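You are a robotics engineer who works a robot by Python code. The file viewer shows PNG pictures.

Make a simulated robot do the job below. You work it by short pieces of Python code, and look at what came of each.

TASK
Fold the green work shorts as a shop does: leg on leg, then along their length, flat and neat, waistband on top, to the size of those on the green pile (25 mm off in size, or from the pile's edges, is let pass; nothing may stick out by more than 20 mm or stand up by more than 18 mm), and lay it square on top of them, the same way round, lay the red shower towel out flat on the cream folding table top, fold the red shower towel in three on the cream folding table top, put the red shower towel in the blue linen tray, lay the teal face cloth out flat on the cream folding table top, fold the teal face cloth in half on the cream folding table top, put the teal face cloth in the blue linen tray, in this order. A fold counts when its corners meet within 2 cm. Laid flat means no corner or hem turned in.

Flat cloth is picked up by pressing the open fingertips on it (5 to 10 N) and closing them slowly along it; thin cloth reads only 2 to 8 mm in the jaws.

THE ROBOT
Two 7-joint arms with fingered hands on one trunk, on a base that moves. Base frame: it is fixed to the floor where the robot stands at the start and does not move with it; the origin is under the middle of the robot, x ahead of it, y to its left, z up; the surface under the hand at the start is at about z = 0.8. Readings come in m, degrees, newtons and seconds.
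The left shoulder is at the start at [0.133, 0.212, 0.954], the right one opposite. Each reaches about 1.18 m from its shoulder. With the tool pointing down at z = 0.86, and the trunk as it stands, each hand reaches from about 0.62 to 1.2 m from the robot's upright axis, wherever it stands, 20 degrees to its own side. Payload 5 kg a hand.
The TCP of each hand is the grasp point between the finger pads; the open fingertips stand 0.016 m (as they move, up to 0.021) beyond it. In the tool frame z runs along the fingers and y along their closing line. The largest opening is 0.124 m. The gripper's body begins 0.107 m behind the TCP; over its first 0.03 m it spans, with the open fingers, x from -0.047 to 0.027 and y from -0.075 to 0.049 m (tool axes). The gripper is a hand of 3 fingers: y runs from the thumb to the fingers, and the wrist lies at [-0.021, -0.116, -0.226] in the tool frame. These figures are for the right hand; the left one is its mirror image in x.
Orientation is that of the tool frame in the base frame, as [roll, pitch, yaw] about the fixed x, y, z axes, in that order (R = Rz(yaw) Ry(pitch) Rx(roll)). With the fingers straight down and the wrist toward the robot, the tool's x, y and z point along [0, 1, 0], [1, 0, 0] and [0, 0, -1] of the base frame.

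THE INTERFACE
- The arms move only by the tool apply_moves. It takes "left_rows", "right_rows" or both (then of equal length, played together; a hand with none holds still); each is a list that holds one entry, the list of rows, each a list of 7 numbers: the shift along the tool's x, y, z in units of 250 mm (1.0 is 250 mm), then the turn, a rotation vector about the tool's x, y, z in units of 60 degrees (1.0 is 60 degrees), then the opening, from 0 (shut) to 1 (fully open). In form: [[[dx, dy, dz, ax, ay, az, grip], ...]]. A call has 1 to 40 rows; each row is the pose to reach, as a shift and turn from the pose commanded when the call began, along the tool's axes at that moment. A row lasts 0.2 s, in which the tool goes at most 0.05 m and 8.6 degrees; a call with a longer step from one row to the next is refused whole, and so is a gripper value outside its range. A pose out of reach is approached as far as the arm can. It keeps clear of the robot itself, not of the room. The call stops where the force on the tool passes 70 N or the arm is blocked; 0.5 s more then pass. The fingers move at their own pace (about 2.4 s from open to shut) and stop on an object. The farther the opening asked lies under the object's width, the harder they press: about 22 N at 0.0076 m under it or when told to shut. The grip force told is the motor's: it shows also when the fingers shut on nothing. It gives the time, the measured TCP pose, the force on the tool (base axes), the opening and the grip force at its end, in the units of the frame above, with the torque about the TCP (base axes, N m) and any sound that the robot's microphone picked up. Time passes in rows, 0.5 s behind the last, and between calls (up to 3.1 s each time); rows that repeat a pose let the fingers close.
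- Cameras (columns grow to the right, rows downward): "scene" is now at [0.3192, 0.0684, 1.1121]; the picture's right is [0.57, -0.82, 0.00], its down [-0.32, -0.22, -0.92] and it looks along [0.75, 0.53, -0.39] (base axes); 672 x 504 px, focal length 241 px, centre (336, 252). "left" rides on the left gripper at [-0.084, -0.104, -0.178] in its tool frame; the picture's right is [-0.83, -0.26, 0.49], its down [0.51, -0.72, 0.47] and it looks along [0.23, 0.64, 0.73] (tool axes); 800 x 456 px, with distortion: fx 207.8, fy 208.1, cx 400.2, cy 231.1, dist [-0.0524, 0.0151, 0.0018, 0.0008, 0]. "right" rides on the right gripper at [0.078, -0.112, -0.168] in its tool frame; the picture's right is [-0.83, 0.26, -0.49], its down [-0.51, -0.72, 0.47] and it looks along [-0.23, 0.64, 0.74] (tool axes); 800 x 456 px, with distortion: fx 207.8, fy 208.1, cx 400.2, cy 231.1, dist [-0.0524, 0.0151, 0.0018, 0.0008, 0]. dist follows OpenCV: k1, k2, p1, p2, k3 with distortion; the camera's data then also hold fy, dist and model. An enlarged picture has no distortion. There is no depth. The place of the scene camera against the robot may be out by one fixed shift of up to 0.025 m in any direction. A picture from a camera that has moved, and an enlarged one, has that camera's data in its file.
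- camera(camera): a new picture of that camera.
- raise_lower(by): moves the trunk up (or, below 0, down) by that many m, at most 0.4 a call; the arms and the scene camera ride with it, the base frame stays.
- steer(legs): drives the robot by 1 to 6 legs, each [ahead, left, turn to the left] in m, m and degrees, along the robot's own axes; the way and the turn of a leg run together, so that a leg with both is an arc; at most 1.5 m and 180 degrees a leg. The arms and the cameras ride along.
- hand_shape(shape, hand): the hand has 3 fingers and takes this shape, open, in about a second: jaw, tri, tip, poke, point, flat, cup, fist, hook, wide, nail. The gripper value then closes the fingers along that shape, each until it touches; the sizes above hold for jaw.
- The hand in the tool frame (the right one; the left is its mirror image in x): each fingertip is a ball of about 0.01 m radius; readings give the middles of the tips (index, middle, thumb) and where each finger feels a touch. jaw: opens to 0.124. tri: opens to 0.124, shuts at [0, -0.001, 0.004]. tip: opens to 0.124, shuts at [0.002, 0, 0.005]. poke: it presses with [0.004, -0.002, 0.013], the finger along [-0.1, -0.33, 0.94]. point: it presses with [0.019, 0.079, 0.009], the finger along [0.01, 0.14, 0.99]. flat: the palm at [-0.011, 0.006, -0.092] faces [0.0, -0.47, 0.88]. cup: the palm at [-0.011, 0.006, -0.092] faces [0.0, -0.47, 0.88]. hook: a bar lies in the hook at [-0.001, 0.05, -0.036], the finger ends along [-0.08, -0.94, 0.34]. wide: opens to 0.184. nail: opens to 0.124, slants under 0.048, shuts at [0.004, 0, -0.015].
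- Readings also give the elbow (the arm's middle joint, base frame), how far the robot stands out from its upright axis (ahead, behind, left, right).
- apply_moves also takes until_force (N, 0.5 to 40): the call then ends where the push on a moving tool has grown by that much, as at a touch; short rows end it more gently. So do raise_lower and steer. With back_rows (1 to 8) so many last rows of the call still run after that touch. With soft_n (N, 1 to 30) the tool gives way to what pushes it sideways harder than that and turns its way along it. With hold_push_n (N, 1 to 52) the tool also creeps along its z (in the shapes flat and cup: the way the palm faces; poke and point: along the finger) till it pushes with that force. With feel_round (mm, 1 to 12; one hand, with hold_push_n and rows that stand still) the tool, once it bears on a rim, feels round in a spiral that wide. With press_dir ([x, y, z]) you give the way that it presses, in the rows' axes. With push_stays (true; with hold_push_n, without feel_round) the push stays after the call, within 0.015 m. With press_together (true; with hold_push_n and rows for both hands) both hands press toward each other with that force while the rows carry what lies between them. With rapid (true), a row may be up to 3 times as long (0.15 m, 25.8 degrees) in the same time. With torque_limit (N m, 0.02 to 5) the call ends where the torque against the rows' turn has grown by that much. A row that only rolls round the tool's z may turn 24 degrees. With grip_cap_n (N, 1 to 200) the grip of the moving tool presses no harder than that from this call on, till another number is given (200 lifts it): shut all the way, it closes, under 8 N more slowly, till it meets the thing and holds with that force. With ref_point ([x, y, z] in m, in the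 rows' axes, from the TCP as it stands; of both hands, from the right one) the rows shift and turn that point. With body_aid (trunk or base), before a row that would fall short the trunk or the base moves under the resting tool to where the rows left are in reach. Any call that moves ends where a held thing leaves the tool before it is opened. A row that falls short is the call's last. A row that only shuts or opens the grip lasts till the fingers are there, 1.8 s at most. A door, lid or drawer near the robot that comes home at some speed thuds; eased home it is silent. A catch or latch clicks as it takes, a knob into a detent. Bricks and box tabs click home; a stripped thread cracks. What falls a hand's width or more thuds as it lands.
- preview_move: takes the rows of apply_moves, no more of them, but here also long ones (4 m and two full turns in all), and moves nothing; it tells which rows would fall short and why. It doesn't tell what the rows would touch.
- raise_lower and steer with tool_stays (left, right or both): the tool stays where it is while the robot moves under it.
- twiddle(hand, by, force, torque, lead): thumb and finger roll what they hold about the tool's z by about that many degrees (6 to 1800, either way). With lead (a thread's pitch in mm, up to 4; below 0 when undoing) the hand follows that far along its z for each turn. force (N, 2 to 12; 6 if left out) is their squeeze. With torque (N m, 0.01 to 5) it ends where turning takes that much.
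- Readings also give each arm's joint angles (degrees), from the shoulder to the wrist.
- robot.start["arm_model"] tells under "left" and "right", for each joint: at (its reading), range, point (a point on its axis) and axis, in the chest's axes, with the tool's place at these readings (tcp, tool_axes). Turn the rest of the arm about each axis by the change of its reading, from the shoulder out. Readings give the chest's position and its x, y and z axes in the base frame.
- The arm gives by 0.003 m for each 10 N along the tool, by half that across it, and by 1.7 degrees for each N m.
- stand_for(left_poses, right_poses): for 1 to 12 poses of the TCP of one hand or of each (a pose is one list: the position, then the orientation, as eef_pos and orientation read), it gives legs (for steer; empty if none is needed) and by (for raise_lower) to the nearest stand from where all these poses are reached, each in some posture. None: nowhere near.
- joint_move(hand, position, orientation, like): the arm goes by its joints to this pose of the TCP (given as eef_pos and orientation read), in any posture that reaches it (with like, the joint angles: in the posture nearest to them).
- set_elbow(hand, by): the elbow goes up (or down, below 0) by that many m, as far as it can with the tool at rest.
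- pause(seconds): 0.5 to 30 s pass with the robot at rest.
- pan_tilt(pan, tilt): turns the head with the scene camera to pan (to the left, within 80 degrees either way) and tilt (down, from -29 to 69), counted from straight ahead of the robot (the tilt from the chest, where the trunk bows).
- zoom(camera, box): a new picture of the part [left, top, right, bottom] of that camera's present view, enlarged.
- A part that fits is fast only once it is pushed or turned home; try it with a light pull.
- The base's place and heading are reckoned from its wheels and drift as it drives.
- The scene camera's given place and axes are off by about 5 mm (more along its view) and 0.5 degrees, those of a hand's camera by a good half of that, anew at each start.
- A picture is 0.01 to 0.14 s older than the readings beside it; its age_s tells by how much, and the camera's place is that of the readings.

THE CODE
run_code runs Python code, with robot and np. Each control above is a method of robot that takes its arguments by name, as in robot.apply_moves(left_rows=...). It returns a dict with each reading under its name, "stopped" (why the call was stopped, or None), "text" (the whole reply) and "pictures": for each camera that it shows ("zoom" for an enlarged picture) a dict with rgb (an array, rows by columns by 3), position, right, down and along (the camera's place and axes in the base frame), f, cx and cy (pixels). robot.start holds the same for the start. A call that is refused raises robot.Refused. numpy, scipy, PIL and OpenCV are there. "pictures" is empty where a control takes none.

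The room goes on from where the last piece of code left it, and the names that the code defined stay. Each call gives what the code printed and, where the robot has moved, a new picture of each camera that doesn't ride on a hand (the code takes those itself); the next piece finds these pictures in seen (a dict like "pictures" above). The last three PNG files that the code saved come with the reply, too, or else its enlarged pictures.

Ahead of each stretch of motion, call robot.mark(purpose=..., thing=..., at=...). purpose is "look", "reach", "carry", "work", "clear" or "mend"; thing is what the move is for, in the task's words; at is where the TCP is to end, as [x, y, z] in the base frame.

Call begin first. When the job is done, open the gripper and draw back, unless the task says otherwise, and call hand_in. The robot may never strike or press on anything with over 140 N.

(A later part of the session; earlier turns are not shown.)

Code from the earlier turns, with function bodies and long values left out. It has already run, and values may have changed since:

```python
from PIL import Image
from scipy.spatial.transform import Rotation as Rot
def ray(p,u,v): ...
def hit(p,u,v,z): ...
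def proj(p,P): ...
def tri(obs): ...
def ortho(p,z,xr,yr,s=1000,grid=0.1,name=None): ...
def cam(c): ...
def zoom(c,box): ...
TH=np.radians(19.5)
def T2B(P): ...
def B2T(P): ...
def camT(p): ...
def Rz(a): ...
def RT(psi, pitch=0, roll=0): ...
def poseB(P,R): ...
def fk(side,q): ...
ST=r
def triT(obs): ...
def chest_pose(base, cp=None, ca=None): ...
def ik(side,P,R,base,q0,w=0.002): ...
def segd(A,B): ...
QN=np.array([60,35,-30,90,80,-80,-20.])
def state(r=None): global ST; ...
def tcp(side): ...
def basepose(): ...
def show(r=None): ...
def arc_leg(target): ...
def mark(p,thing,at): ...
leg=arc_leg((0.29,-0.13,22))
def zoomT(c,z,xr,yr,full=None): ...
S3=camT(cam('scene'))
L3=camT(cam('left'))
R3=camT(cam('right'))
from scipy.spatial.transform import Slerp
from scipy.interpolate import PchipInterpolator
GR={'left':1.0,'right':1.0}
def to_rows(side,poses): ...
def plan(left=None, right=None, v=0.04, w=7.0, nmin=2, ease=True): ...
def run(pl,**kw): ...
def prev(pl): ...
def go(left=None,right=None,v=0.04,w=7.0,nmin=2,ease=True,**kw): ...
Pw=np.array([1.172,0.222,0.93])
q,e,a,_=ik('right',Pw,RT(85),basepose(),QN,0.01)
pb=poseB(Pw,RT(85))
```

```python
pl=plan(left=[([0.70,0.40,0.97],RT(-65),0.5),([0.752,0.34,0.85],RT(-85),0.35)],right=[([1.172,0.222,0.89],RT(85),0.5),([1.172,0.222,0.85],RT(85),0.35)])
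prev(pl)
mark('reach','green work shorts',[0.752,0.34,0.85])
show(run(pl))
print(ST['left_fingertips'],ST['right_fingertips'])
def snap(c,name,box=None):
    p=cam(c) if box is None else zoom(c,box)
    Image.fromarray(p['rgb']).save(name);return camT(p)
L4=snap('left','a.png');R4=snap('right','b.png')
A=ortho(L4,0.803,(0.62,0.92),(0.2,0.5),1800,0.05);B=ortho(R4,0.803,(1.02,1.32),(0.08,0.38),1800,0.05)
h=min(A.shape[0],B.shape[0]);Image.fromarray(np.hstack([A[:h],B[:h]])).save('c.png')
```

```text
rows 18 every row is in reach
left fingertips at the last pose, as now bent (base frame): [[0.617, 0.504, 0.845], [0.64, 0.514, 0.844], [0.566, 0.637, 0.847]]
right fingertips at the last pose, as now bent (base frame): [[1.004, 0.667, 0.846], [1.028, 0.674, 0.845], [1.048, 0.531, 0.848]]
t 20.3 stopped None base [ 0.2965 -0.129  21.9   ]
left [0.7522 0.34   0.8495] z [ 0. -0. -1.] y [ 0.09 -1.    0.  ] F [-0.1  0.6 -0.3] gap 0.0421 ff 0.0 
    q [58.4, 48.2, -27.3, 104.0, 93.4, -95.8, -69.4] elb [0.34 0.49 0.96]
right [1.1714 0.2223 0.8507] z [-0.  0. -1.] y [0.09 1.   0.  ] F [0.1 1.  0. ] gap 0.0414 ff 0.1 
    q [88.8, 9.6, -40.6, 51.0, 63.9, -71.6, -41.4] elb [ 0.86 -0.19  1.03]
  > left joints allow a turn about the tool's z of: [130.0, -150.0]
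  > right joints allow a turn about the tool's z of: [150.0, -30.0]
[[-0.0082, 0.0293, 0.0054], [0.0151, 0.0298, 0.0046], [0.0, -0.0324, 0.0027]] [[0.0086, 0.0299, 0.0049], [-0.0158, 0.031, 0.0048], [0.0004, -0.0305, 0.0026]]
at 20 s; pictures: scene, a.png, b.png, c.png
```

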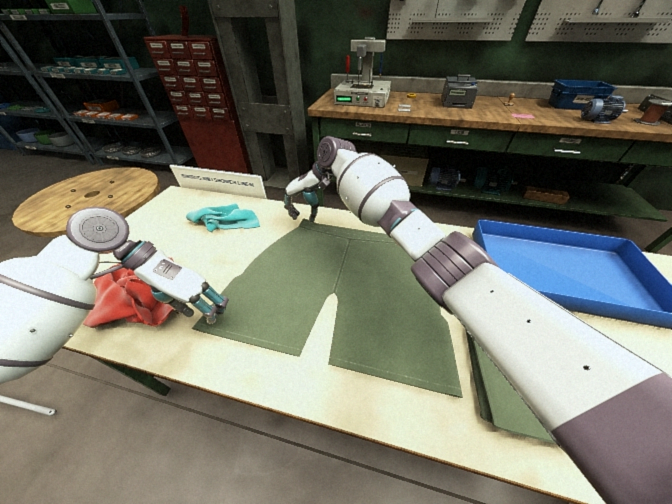

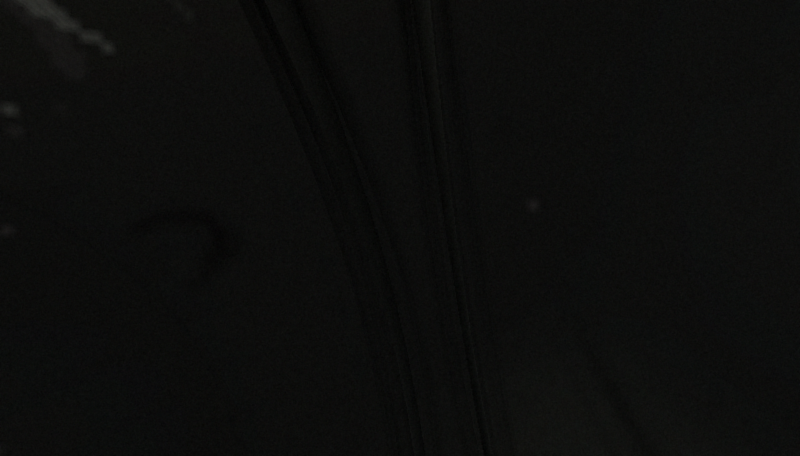

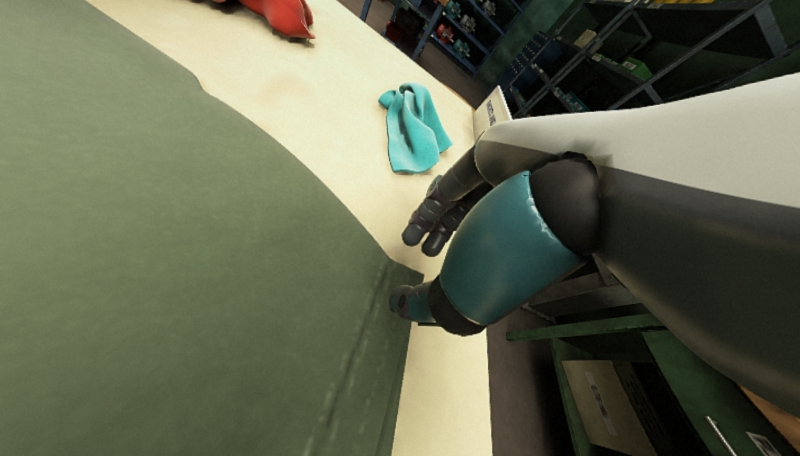

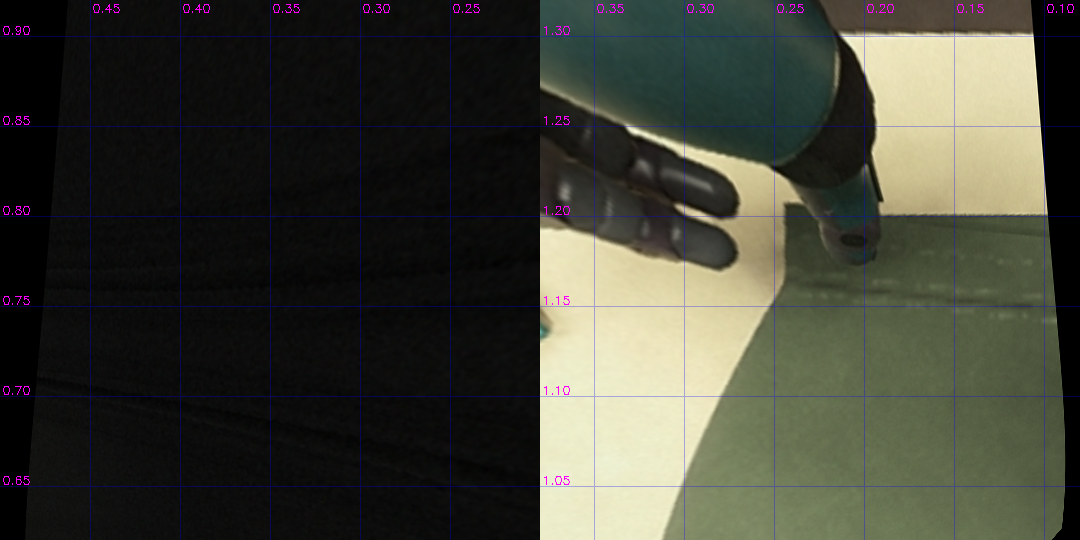

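```python
def rel(sides,rows,**kw):
    # rows: list of (dP in table frame, g); same for all sides unless dict
    args={}
    for s in sides:
        P0,R0=tcp(s);rr=rows[s] if isinstance(rows,dict) else rows
        args[s+'_rows']=[to_rows(s,[(P0+np.array(d,float),R0,g) for d,g in rr])];GR[s]=rr[-1][1]
    r=robot.apply_moves(**args,**kw);state(r);return r
B2=('left','right')
mark('reach','green work shorts',[0.752,0.34,0.815])
show(rel(B2,[([0,0,-0.010],.35),([0,0,-0.018],.35)]+[([0,0,-0.022],.35)]*9,hold_push_n=7))
print(ST['left_fingertips'],ST['right_fingertips'])
snap('right','a.png',[300,170,520,350]);snap('scene','b.png',[150,260,280,358]);
```

```text
t 22.9 stopped None base [ 0.2965 -0.129  21.9   ]
left [0.7519 0.3399 0.8174] z [ 0.01 -0.   -1.  ] y [ 0.09 -1.    0.01] F [0.4 2.  6.3] gap 0.0434 ff 0.1 
    q [56.3, 47.6, -27.9, 102.5, 91.7, -93.8, -72.1] elb [0.33 0.48 0.95]
right [1.1712 0.2225 0.8141] z [-0.   -0.01 -1.  ] y [ 0.09  1.   -0.01] F [0.5 0.5 6. ] gap 0.0446 ff 0.0 
    q [87.4, 8.7, -40.7, 48.2, 63.4, -69.2, -43.9] elb [ 0.85 -0.19  1.01]
  > left_mean force: [-0.34, 1.07, 5.94]
  > left_touch: [-, -, [-0.0046, -0.0368, 0.0162]]
  > right_mean force: [0.03, 0.69, 4.82]
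  > left joints allow a turn about the tool's z of: [130.0, -210.0]
  > right joints allow a turn about the tool's z of: [140.0, -20.0]
[[-0.0084, 0.0308, 0.0046], [0.0164, 0.0309, 0.0049], [-0.0002, -0.0315, 0.0043]] [[0.0082, 0.0308, 0.0047], [-0.0142, 0.0309, 0.0049], [-0.0005, -0.033, 0.0028]]
at 23 s; pictures: scene, a.png, b.png
```

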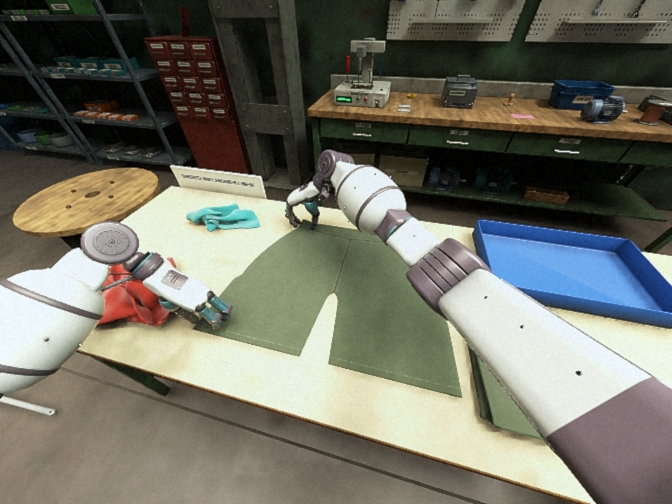

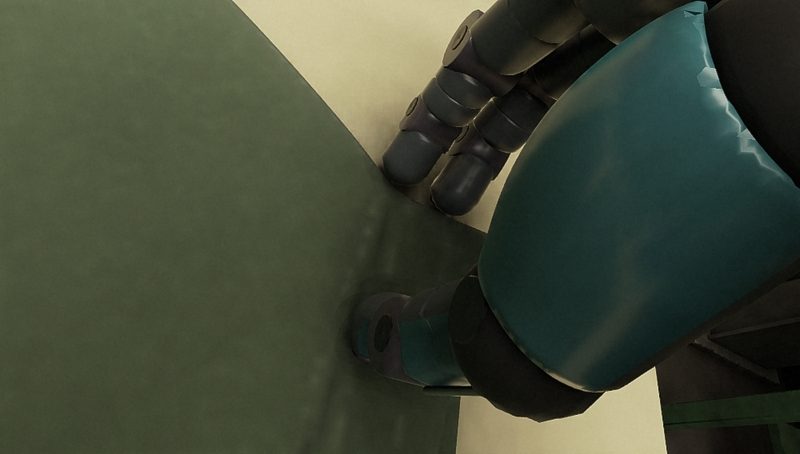

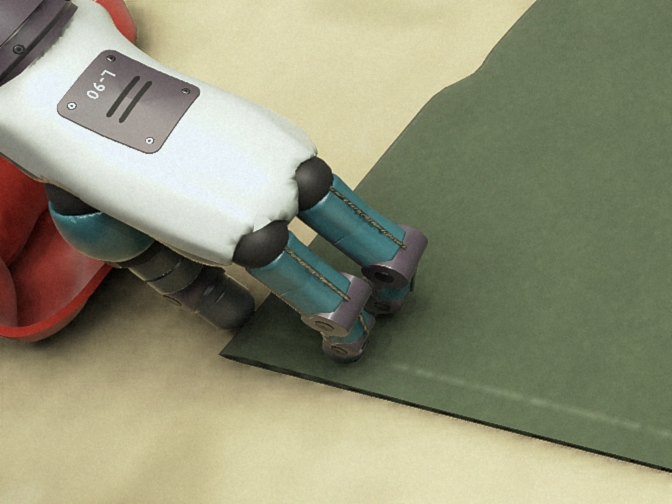

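```python
mark('work','green work shorts',[0.752,0.335,0.817])
gs=[.31,.27,.23,.19,.15,.11,.07,.03,0,0,0]
show(rel(B2,[([0,-0.005*min(1,(i+1)/8),0],g) for i,g in enumerate(gs)],hold_push_n=7))
print(ST['left_fingertips'],ST['right_fingertips'])
snap('right','a.png',[300,170,520,350]);snap('scene','b.png',[150,260,280,358]);
```

```text
t 28.0 stopped None base [ 0.2965 -0.129  21.9   ]
left [0.7518 0.3346 0.8175] z [ 0.01 -0.   -1.  ] y [ 0.09 -1.    0.  ] F [1.1 1.1 7.8] gap 0.0068 ff 22.0 
    q [56.3, 47.4, -28.1, 103.0, 91.4, -93.7, -71.4] elb [0.33 0.48 0.95]
right [1.1702 0.2186 0.8128] z [-0.    0.01 -1.  ] y [0.09 1.   0.01] F [-1.5  2.7  7.6] gap 0.0073 ff 21.8 
    q [86.8, 9.2, -40.3, 48.9, 63.6, -69.1, -44.1] elb [ 0.85 -0.19  1.01]
  > left_mean force: [0.36, 0.4, 7.71]
  > right_mean force: [-1.7, 2.41, 7.43]
  > left joints allow a turn about the tool's z of: [130.0, -150.0]
  > right joints allow a turn about the tool's z of: [140.0, -20.0]
[[-0.008, 0.0119, 0.0049], [0.0156, 0.0099, 0.0031], [-0.0008, -0.0075, 0.0024]] [[0.0079, 0.0118, 0.0037], [-0.0152, 0.0118, 0.0042], [0.0012, -0.0078, 0.0014]]
at 28 s; pictures: scene, a.png, b.png
```

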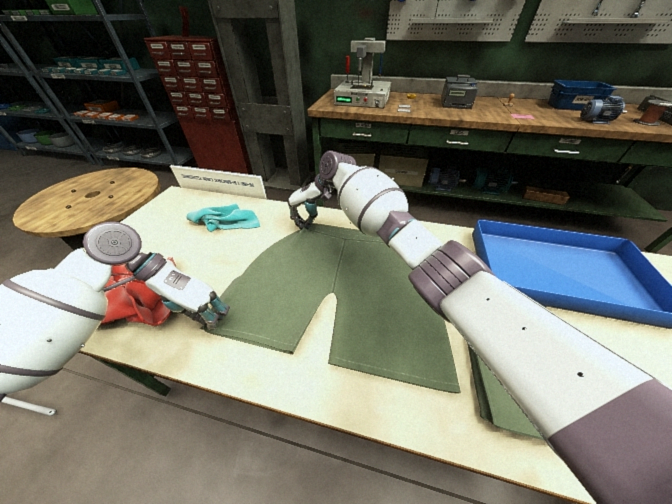

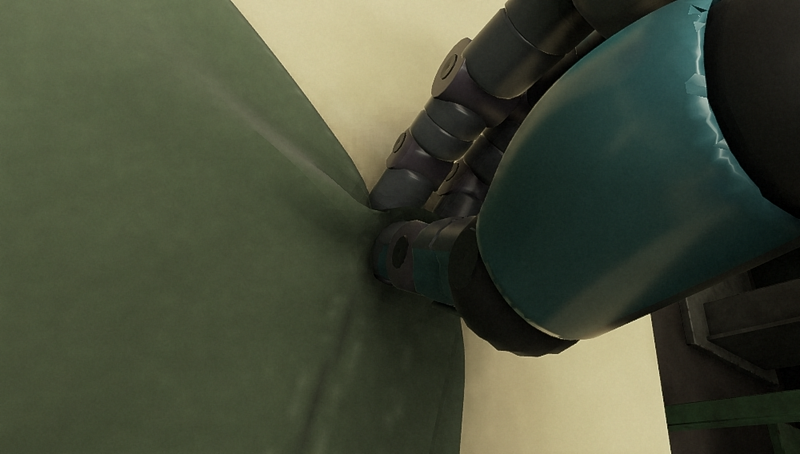

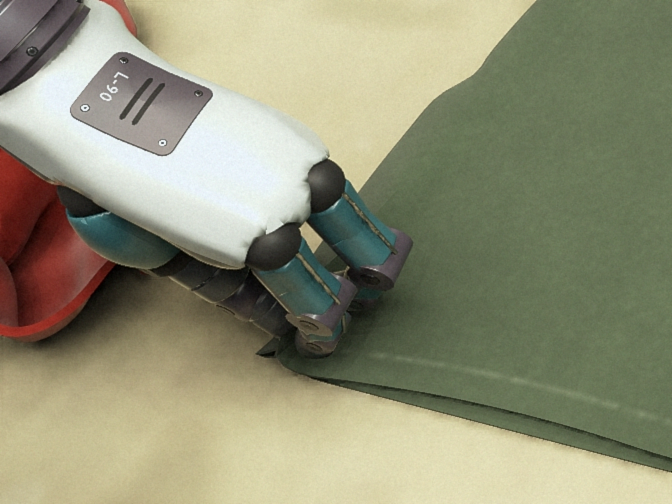

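```python
CAL=dict(d=np.array([0.011,0.0,-0.006]))
def sc(p):
    # scene camera in table frame with shift correction (robot axes)
    q=camT(p);q['position']=q['position']+Rz(basepose()[2])@CAL['d'];return q
S5=sc(cam('scene'))
ortho(S5,0.803,(0.58,1.35),(-0.65,0.5),1000,0.05,name='a.png')
R5=camT(cam('right'))
ortho(R5,0.803,(0.58,1.35),(-0.35,0.5),1000,0.05,name='b.png');
```

```text
at 28 s; pictures: a.png, b.png
```

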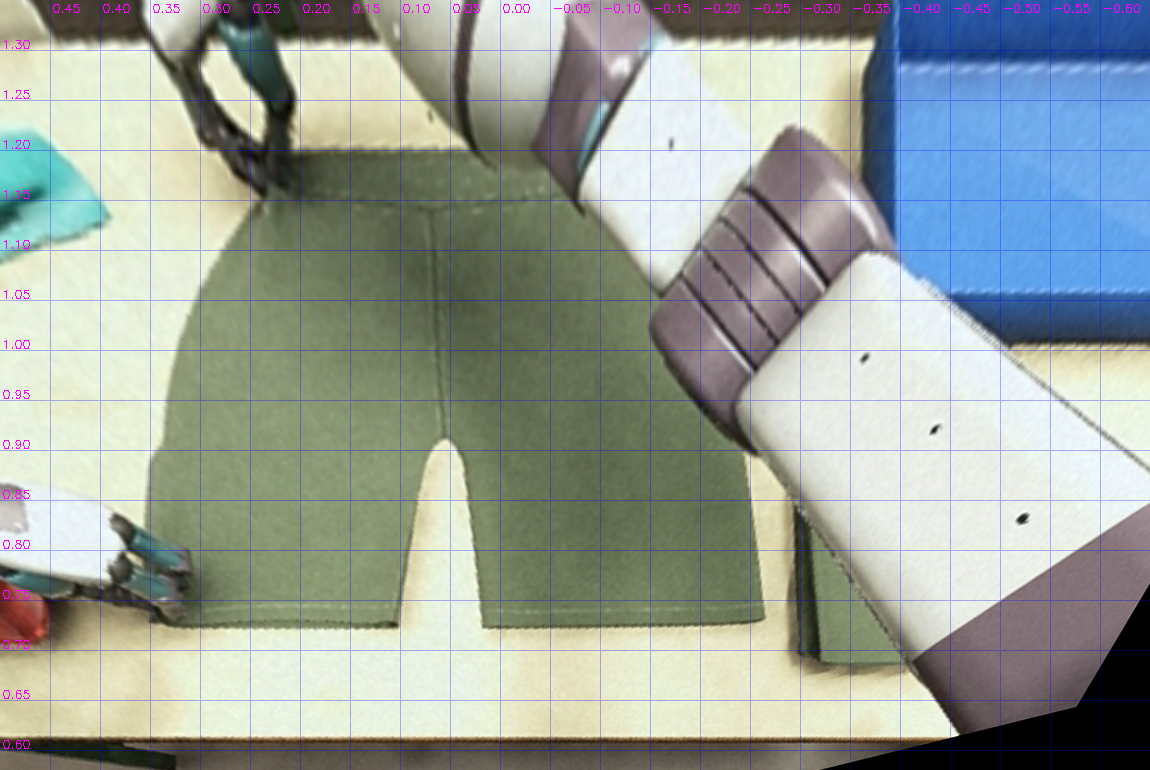

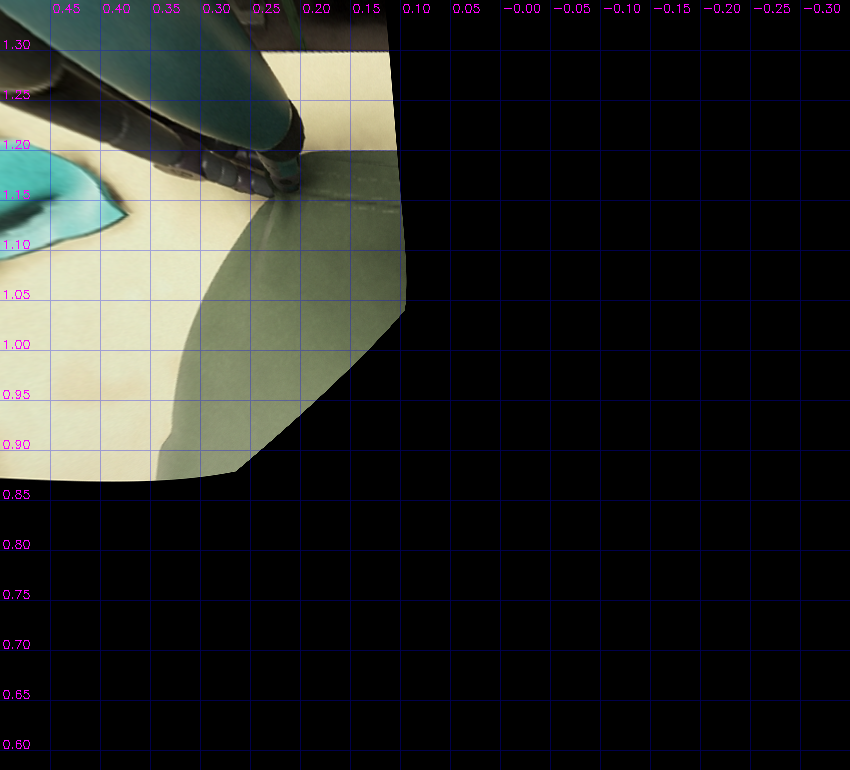

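```python
def arcpts(th,vc,R,u,k=0.88,z0=0.817):
    return [([u,vc+R*np.cos(np.radians(t)),z0+k*R*np.sin(np.radians(t))],None,0) for t in th]
th=[8,20,40,60,80,95]
pl=plan(left=arcpts(th,0.056,0.277,0.752),right=arcpts(th,0.069,0.149,1.170,k=0.92),v=0.028)
prev(pl)
mark('work','green work shorts',pl['left'][-1][0])
show(run(pl))
snap('right','a.png');snap('left','b.png');
```

```text
rows 17 every row is in reach
left fingertips at the last pose, as now bent (base frame): [[0.697, 0.267, 1.051], [0.717, 0.278, 1.052], [0.695, 0.288, 1.053]]
right fingertips at the last pose, as now bent (base frame): [[1.075, 0.453, 0.945], [1.098, 0.457, 0.945], [1.087, 0.435, 0.948]]
t 31.9 stopped None base [ 0.2965 -0.129  21.9   ]
left [0.753  0.0312 1.0544] z [ 0.  0. -1.] y [ 0.09 -1.   -0.  ] F [ 0.6  0.6 -1.3] gap 0.0065 ff 22.6 
    q [82.6, 27.9, -42.4, 125.2, 93.2, -95.7, -20.9] elb [0.55 0.42 1.  ]
right [1.171  0.0553 0.9491] z [-0.  0. -1.] y [0.09 1.   0.  ] F [-1.2  0.8 -0.3] gap 0.005 ff 22.1 
    q [85.2, 26.1, -34.1, 72.9, 70.1, -84.3, -36.9] elb [ 0.87 -0.33  1.02]
  > left joints allow a turn about the tool's z of: [170.0, -170.0]
  > right joints allow a turn about the tool's z of: [120.0, -80.0]
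at 33 s; pictures: scene, a.png, b.png
```

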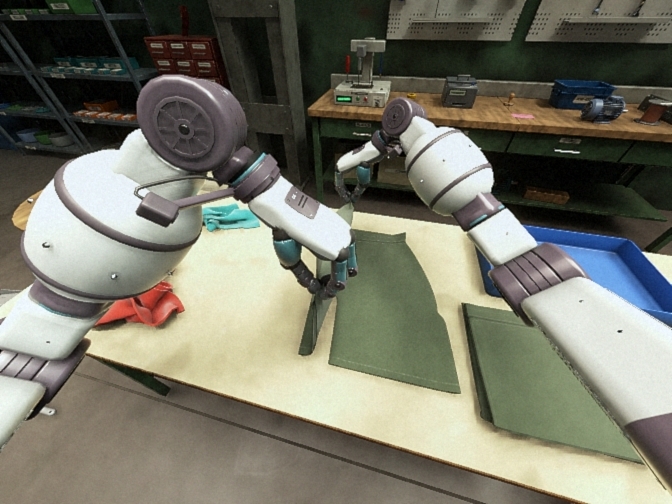

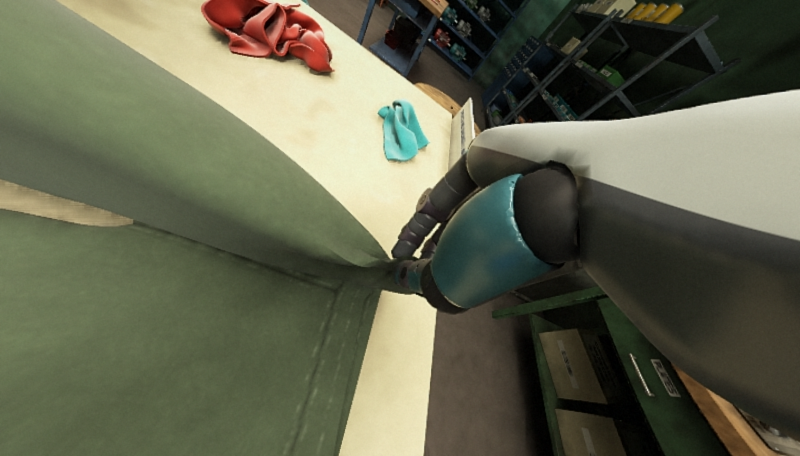

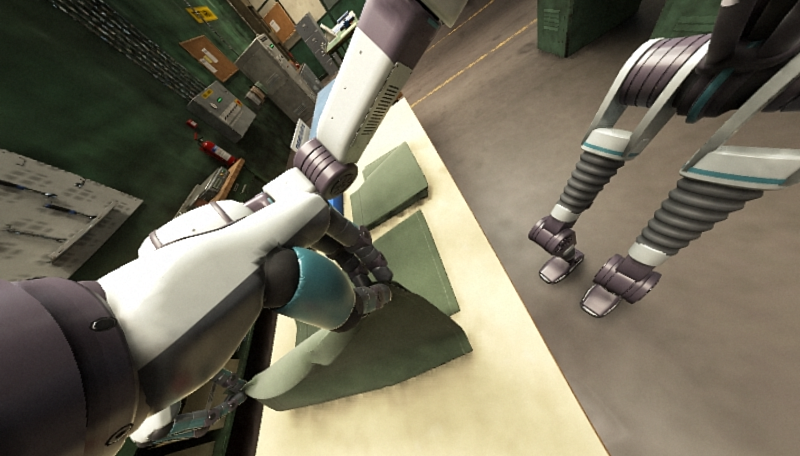

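```python
th=[110,130,150,165]
Lw=arcpts(th,0.056,0.272,0.756);Rw=arcpts(th,0.069,0.149,1.172,k=0.92)
Lw[-1]=([0.758,-0.205,0.86],None,0);Rw[-1]=([1.173,-0.076,0.848],None,0)
pl=plan(left=Lw,right=Rw,v=0.025)
prev(pl)
mark('work','green work shorts',pl['left'][-1][0])
show(run(pl))
R6=snap('right','a.png');L6=snap('left','b.png');
ortho(sc(cam('scene')),0.805,(0.58,1.35),(-0.55,0.3),1200,0.05,name='c.png');
```

```text
rows 15 every row is in reach
left fingertips at the last pose, as now bent (base frame): [[0.779, 0.046, 0.856], [0.801, 0.058, 0.857], [0.779, 0.066, 0.858]]
right fingertips at the last pose, as now bent (base frame): [[1.12, 0.328, 0.844], [1.144, 0.33, 0.845], [1.132, 0.313, 0.847]]
t 36.3 stopped None base [ 0.2965 -0.129  21.9   ]
left [ 0.7578 -0.2043  0.8606] z [ 0.  0. -1.] y [ 0.09 -1.   -0.  ] F [ 0.9  1.  -0.2] gap 0.0064 ff 21.7 
    q [73.2, 10.3, -68.1, 117.3, 63.0, -81.3, -16.1] elb [0.59 0.27 0.91]
right [ 1.1736 -0.0757  0.8485] z [-0.  0. -1.] y [0.09 1.   0.  ] F [-1.6  0.3 -0.1] gap 0.005 ff 22.2 
    q [73.5, 35.4, -29.1, 75.7, 74.2, -80.8, -47.0] elb [ 0.82 -0.43  0.98]
  > left joints allow a turn about the tool's z of: [160.0, -80.0]
  > right joints allow a turn about the tool's z of: [110.0, -130.0]
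at 37 s; pictures: scene, a.png, b.png, c.png
```

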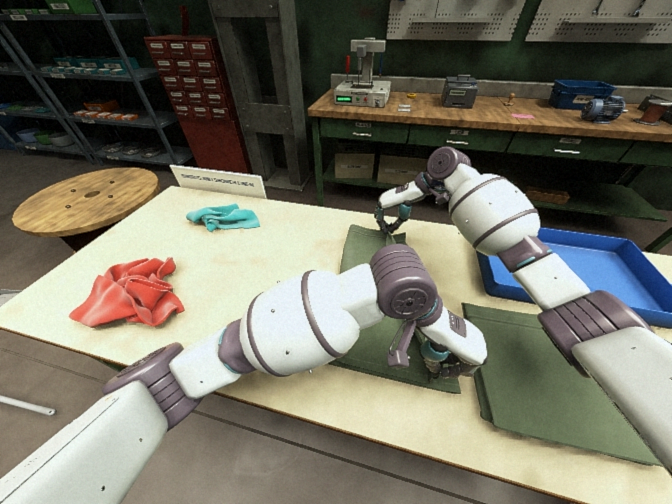

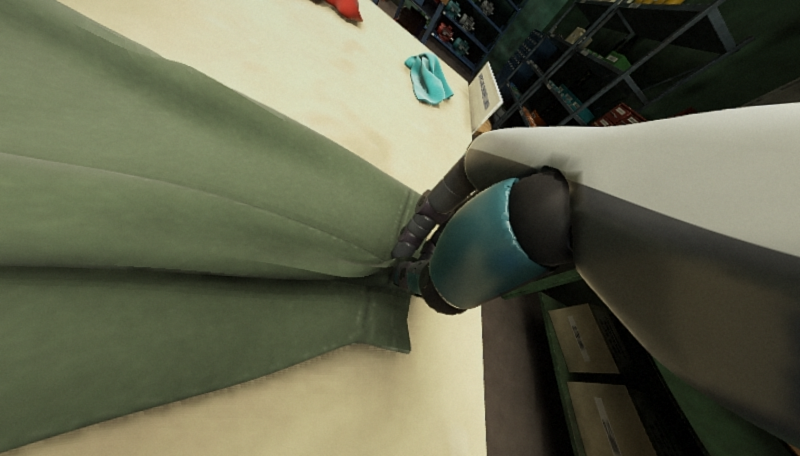

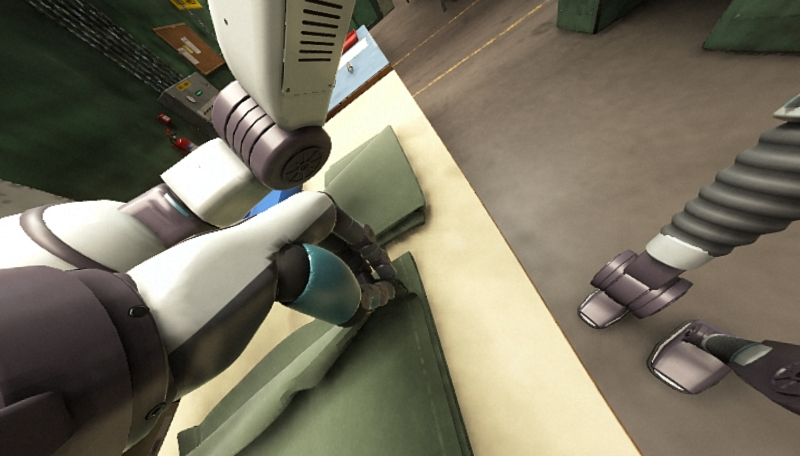

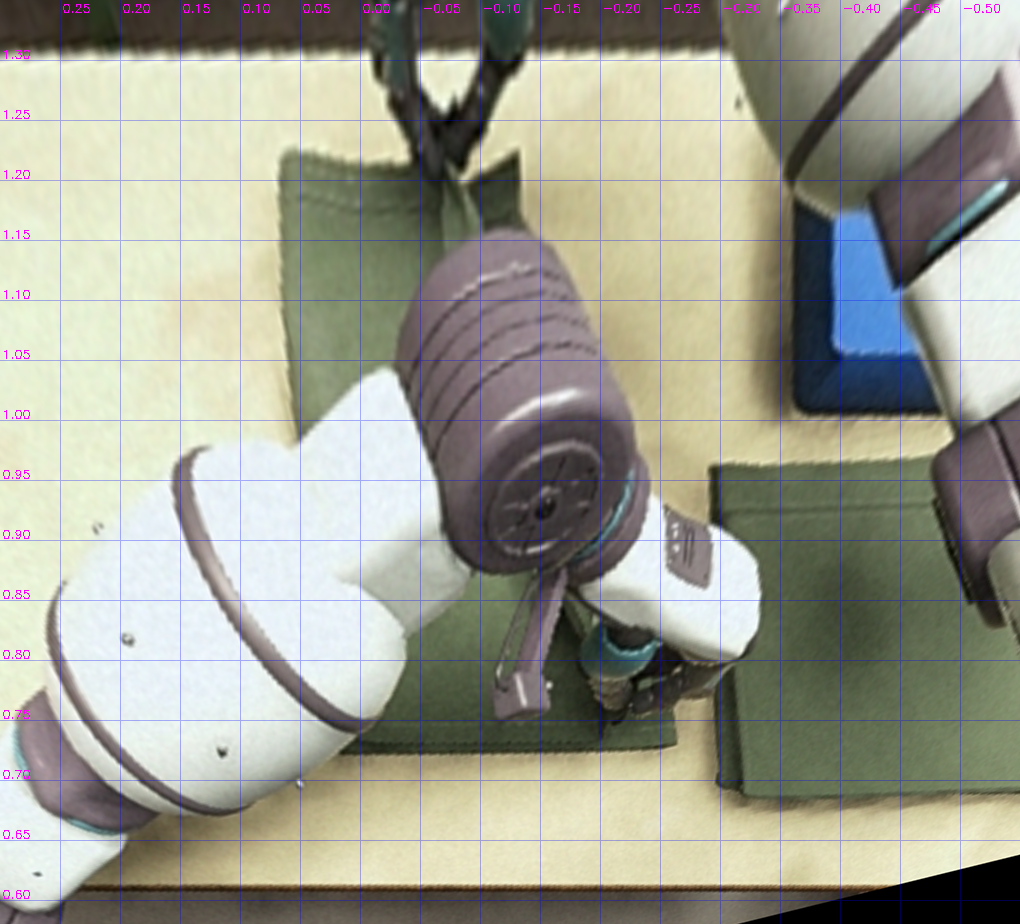

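```python
snap('right','a.png',[0,100,450,356]);snap('left','b.png',[150,230,550,456]);snap('scene','c.png',[330,200,490,320]);
```

```text
at 37 s; pictures: a.png, b.png, c.png
```

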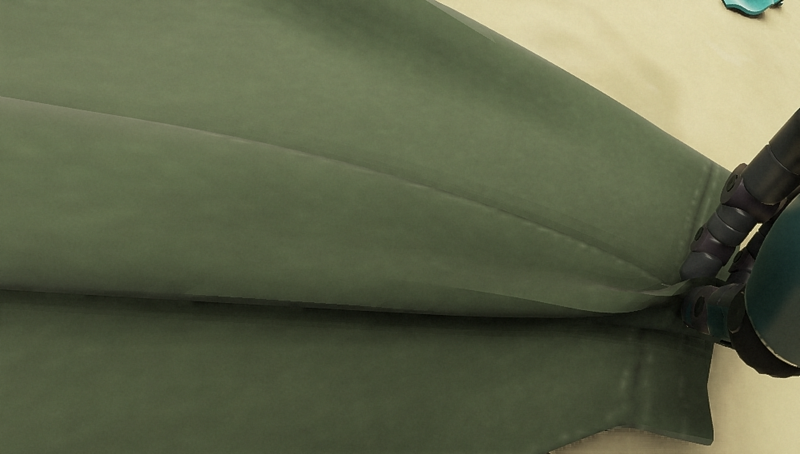

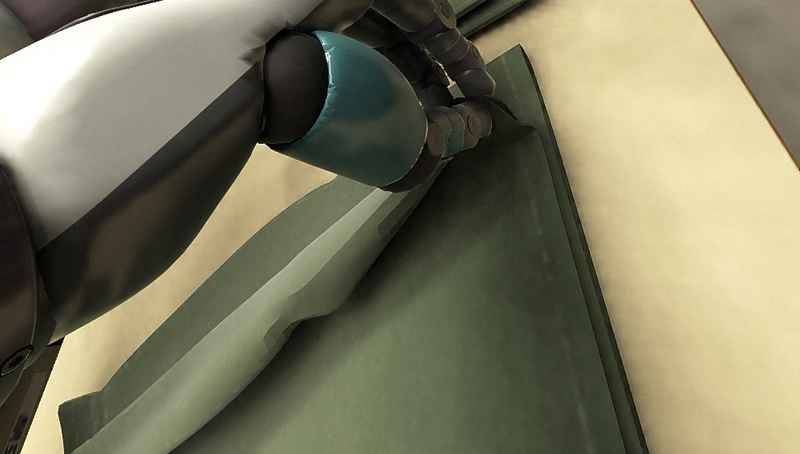

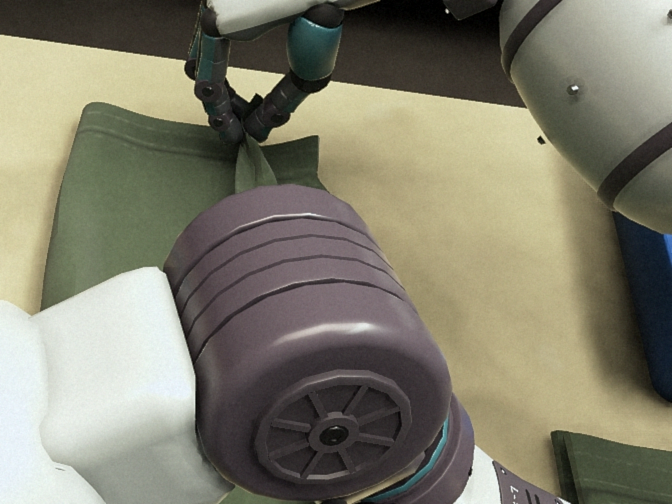

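```python
pl=plan(left=[([0.754,-0.214,0.830],RT(-85,-15),0)],right=[([1.172,-0.088,0.830],RT(85,30),0)],v=0.012,w=5)
prev(pl)
mark('work','green work shorts',pl['left'][-1][0])
show(run(pl))
R6=snap('right','a.png');L6=snap('left','b.png');snap('scene','c.png',[310,200,510,400]);
```

```text
rows 8 every row is in reach
left fingertips at the last pose, as now bent (base frame): [[0.778, 0.037, 0.823], [0.8, 0.05, 0.826], [0.779, 0.056, 0.831]]
right fingertips at the last pose, as now bent (base frame): [[1.123, 0.317, 0.832], [1.147, 0.319, 0.831], [1.135, 0.302, 0.825]]
t 39.1 stopped None base [ 0.2965 -0.129  21.9   ]
left [ 0.7547 -0.2144  0.8299] z [-0.03  0.26 -0.97] y [ 0.09 -0.96 -0.26] F [ 1.2  1.1 -0.1] gap 0.0064 ff 22.2 
    q [77.5, 4.1, -75.4, 112.2, 58.5, -90.7, -10.2] elb [0.63 0.23 0.93]
right [ 1.1722 -0.0885  0.83  ] z [ 0.04  0.5  -0.87] y [0.07 0.86 0.5 ] F [-1.8  0.3  0.6] gap 0.005 ff 22.4 
    q [60.0, 33.9, -12.6, 73.0, 96.2, -70.3, -67.9] elb [ 0.76 -0.45  0.91]
  > left joints allow a turn about the tool's z of: [140.0, -70.0]
  > right joints allow a turn about the tool's z of: [110.0, -120.0]
at 40 s; pictures: scene, a.png, b.png, c.png
```

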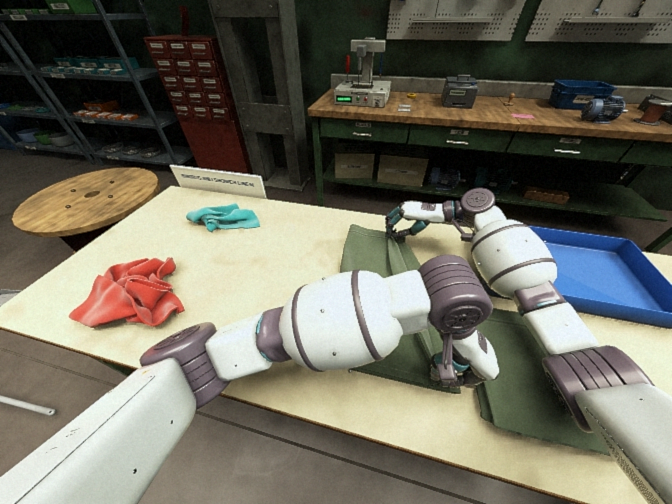

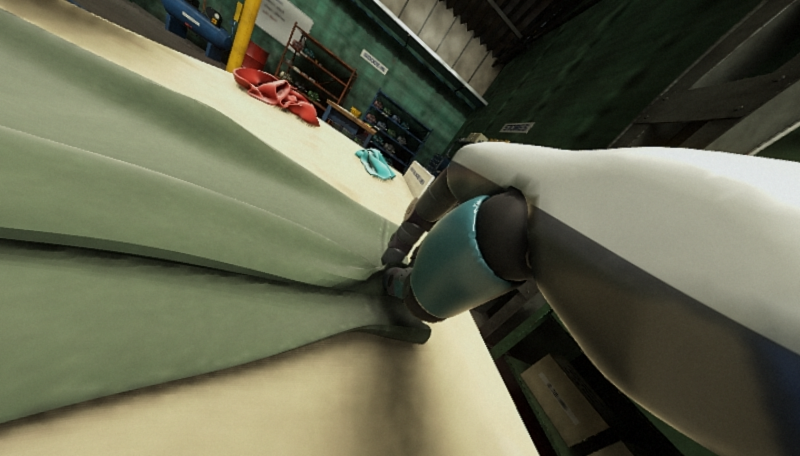

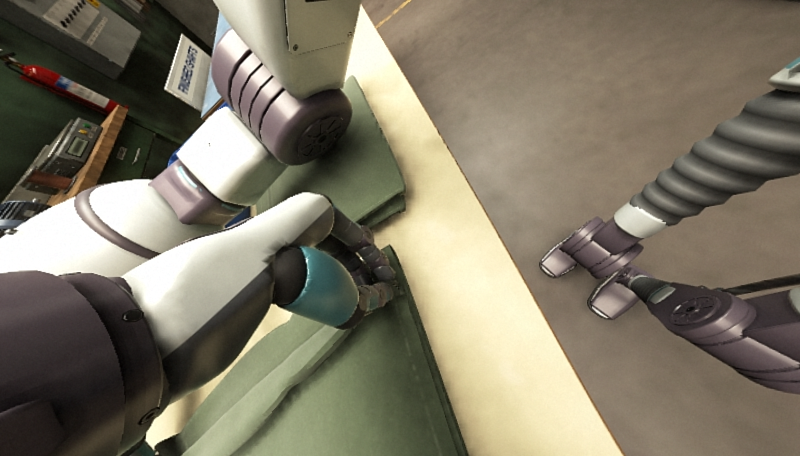

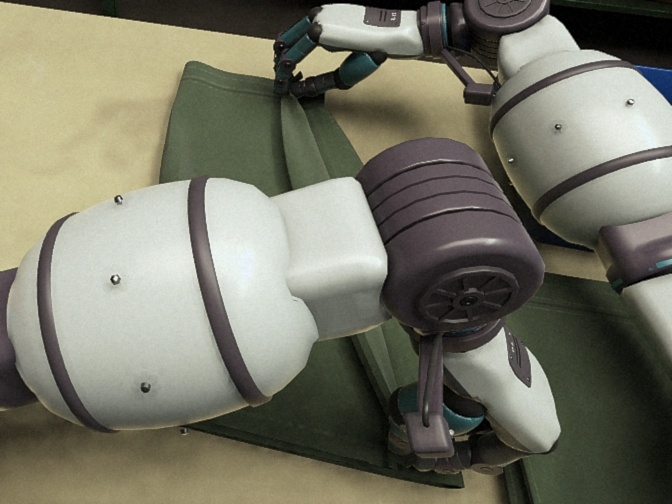

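```python
pl=plan(left=[([0.754,-0.232,0.833],RT(-85,-8),0.35)],right=[([1.172,-0.106,0.834],RT(85,15),0.35)],v=0.012,w=5,nmin=6)
mark('clear','green work shorts',pl['left'][-1][0])
show(run(pl))
R6=snap('right','a.png');L6=snap('left','b.png');snap('scene','c.png',[310,200,510,400]);
```

```text
t 41.4 stopped None base [ 0.2965 -0.129  21.9   ]
left [ 0.7533 -0.2324  0.8329] z [-0.01  0.14 -0.99] y [ 0.09 -0.99 -0.14] F [-0.5  0.4 -0.1] gap 0.035 ff 0.0 
    q [75.0, 5.0, -73.7, 113.3, 58.3, -85.6, -12.0] elb [0.61 0.24 0.91]
right [ 1.1723 -0.1063  0.8339] z [ 0.03  0.26 -0.97] y [0.09 0.96 0.26] F [-0.1  1.3  0.2] gap 0.0322 ff 0.0 
    q [64.6, 37.7, -19.9, 76.2, 86.1, -73.5, -57.3] elb [ 0.78 -0.47  0.94]
  > left joints allow a turn about the tool's z of: [150.0, -80.0]
  > right joints allow a turn about the tool's z of: [110.0, -120.0]
at 42 s; pictures: scene, a.png, b.png, c.png
```

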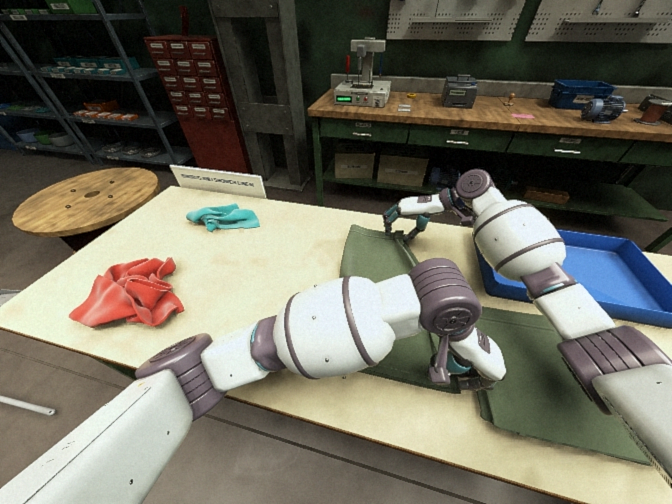

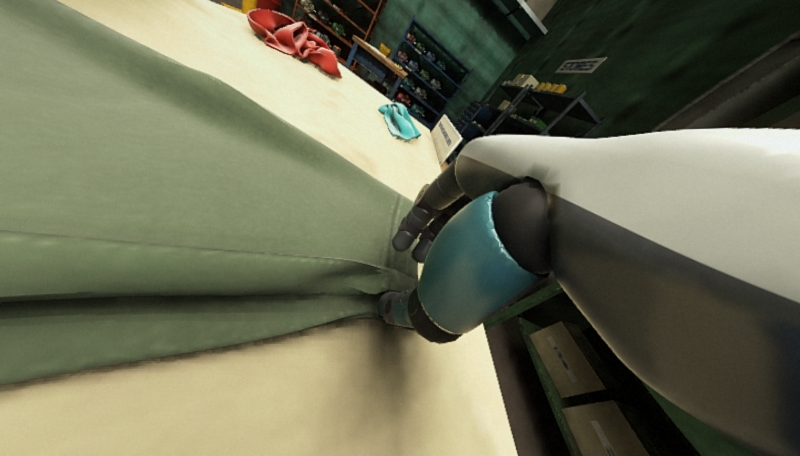

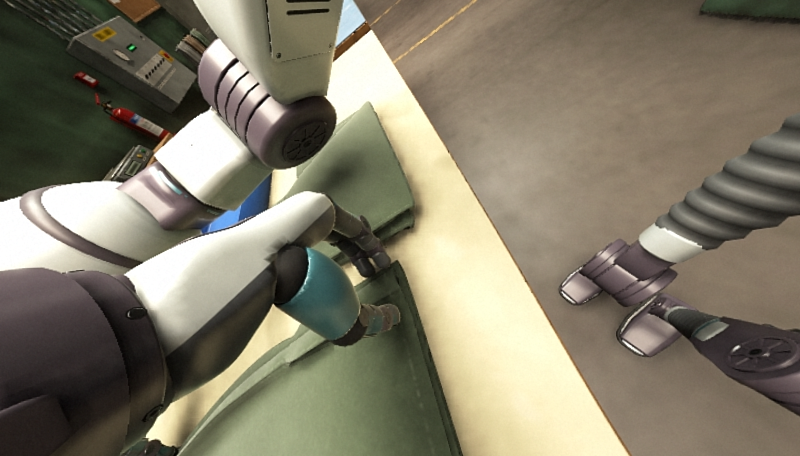

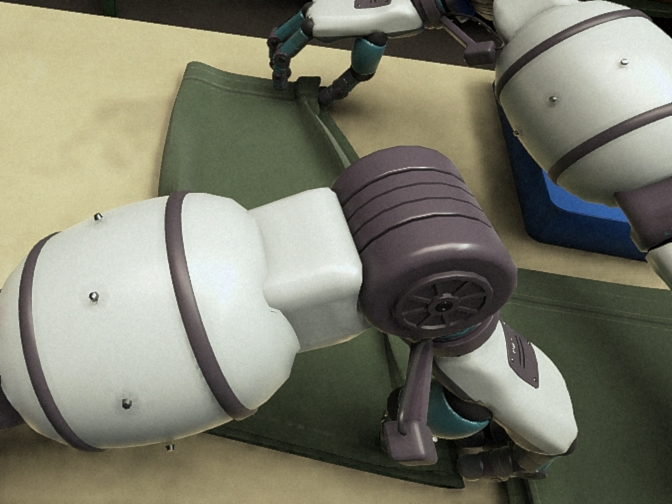

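```python
pl=plan(left=[([0.754,-0.24,0.85],RT(-85,-4),0.35),([0.75,-0.235,0.88],RT(-80,0),0.35),([0.74,-0.19,0.93],RT(-70,0),0.35)],
        right=[([1.172,-0.135,0.830],RT(85,8),0.35),([1.172,-0.168,0.830],RT(85,4),0.35),([1.165,-0.20,0.90],RT(80,0),0.35)],v=0.02,w=5)
mark('clear','green work shorts',pl['right'][-1][0])
show(run(pl))
R6=snap('right','a.png');L6=snap('left','b.png');
```

```text
t 43.8 stopped None base [ 0.2965 -0.129  21.9   ]
left [ 0.7404 -0.1898  0.9293] z [-0. -0. -1.] y [ 0.34 -0.94  0.  ] F [-0.4  0.4 -0.1] gap 0.0418 ff 0.1 
    q [74.4, 10.3, -63.8, 126.7, 57.1, -87.8, 3.6] elb [0.59 0.28 0.92]
right [ 1.1647 -0.2002  0.8997] z [-0.01 -0.   -1.  ] y [ 0.17  0.99 -0.  ] F [ 0.1  1.  -0.2] gap 0.0403 ff 0.0 
    q [68.8, 46.5, -22.4, 83.0, 80.2, -83.6, -44.6] elb [ 0.79 -0.52  1.  ]
  > left joints allow a turn about the tool's z of: [200.0, -60.0]
  > right joints allow a turn about the tool's z of: [200.0, -130.0]
at 44 s; pictures: scene, a.png, b.png
```

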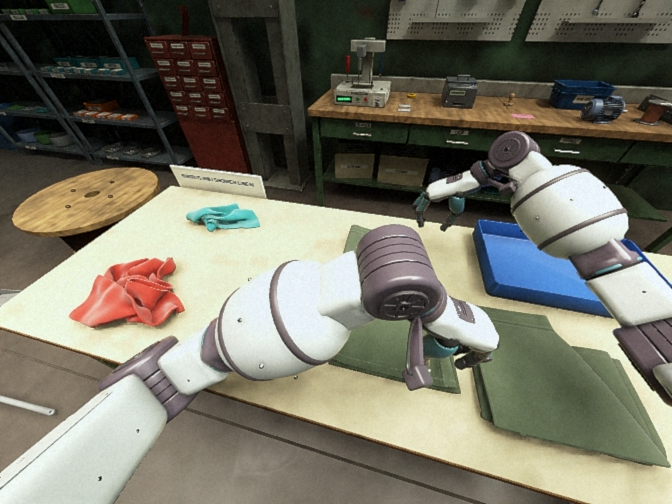

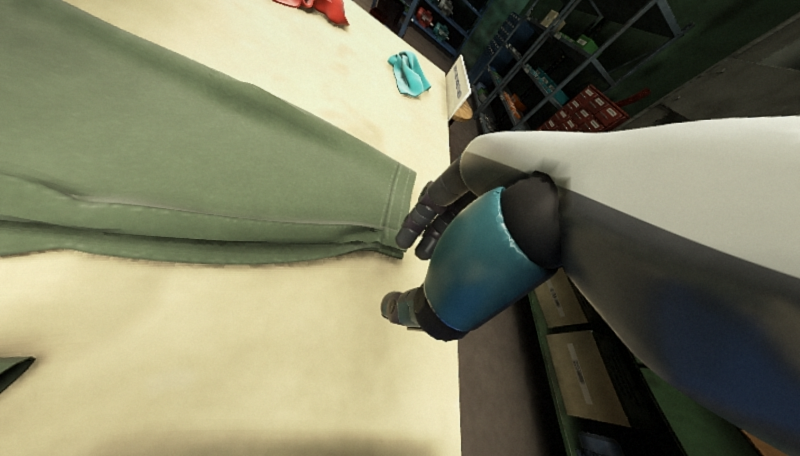

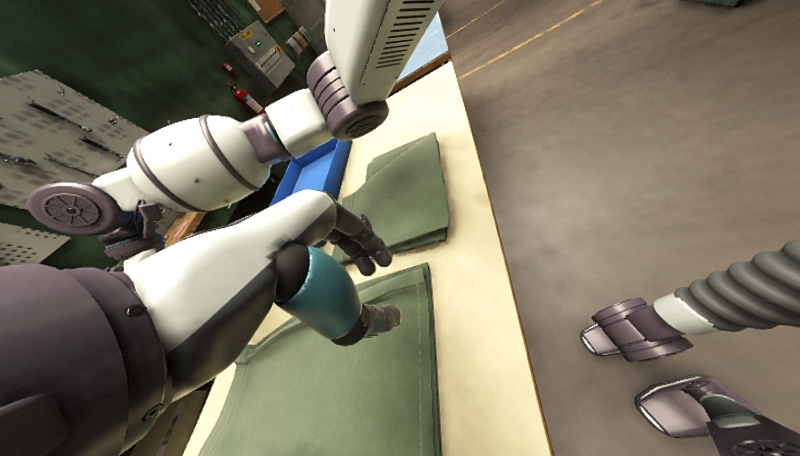

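```python
pl=plan(left=[([0.84,0.17,0.96],RT(-25,0),0.45)],v=0.04)
mark('clear','green work shorts',pl['left'][-1][0])
show(run(pl))
snap('right','a.png',[0,110,450,366]);
Zs=zoom('scene',[290,210,530,400]);Image.fromarray(Zs['rgb']).save('b.png')
ortho(sc(Zs),0.807,(0.68,1.26),(-0.35,0.15),1600,0.05,name='c.png');
```

```text
t 46.5 stopped None base [ 0.2965 -0.129  21.9   ]
left [0.839  0.1706 0.9605] z [ 0. -0. -1.] y [ 0.91 -0.42  0.  ] F [-0.3  0.  -0.1] gap 0.054 ff 0.0 
    q [69.8, 39.8, -38.3, 125.5, 57.8, -85.4, 13.6] elb [0.43 0.47 0.97]
right [ 1.1647 -0.1999  0.8998] z [-0.01  0.   -1.  ] y [0.17 0.99 0.  ] F [-0.   1.2 -0.1] gap 0.0403 ff 0.0 
    q [68.8, 46.5, -22.4, 83.0, 80.2, -83.6, -44.6] elb [ 0.79 -0.52  1.  ]
  > left joints allow a turn about the tool's z of: [200.0, -130.0]
at 46 s; pictures: scene, a.png, b.png, c.png
```

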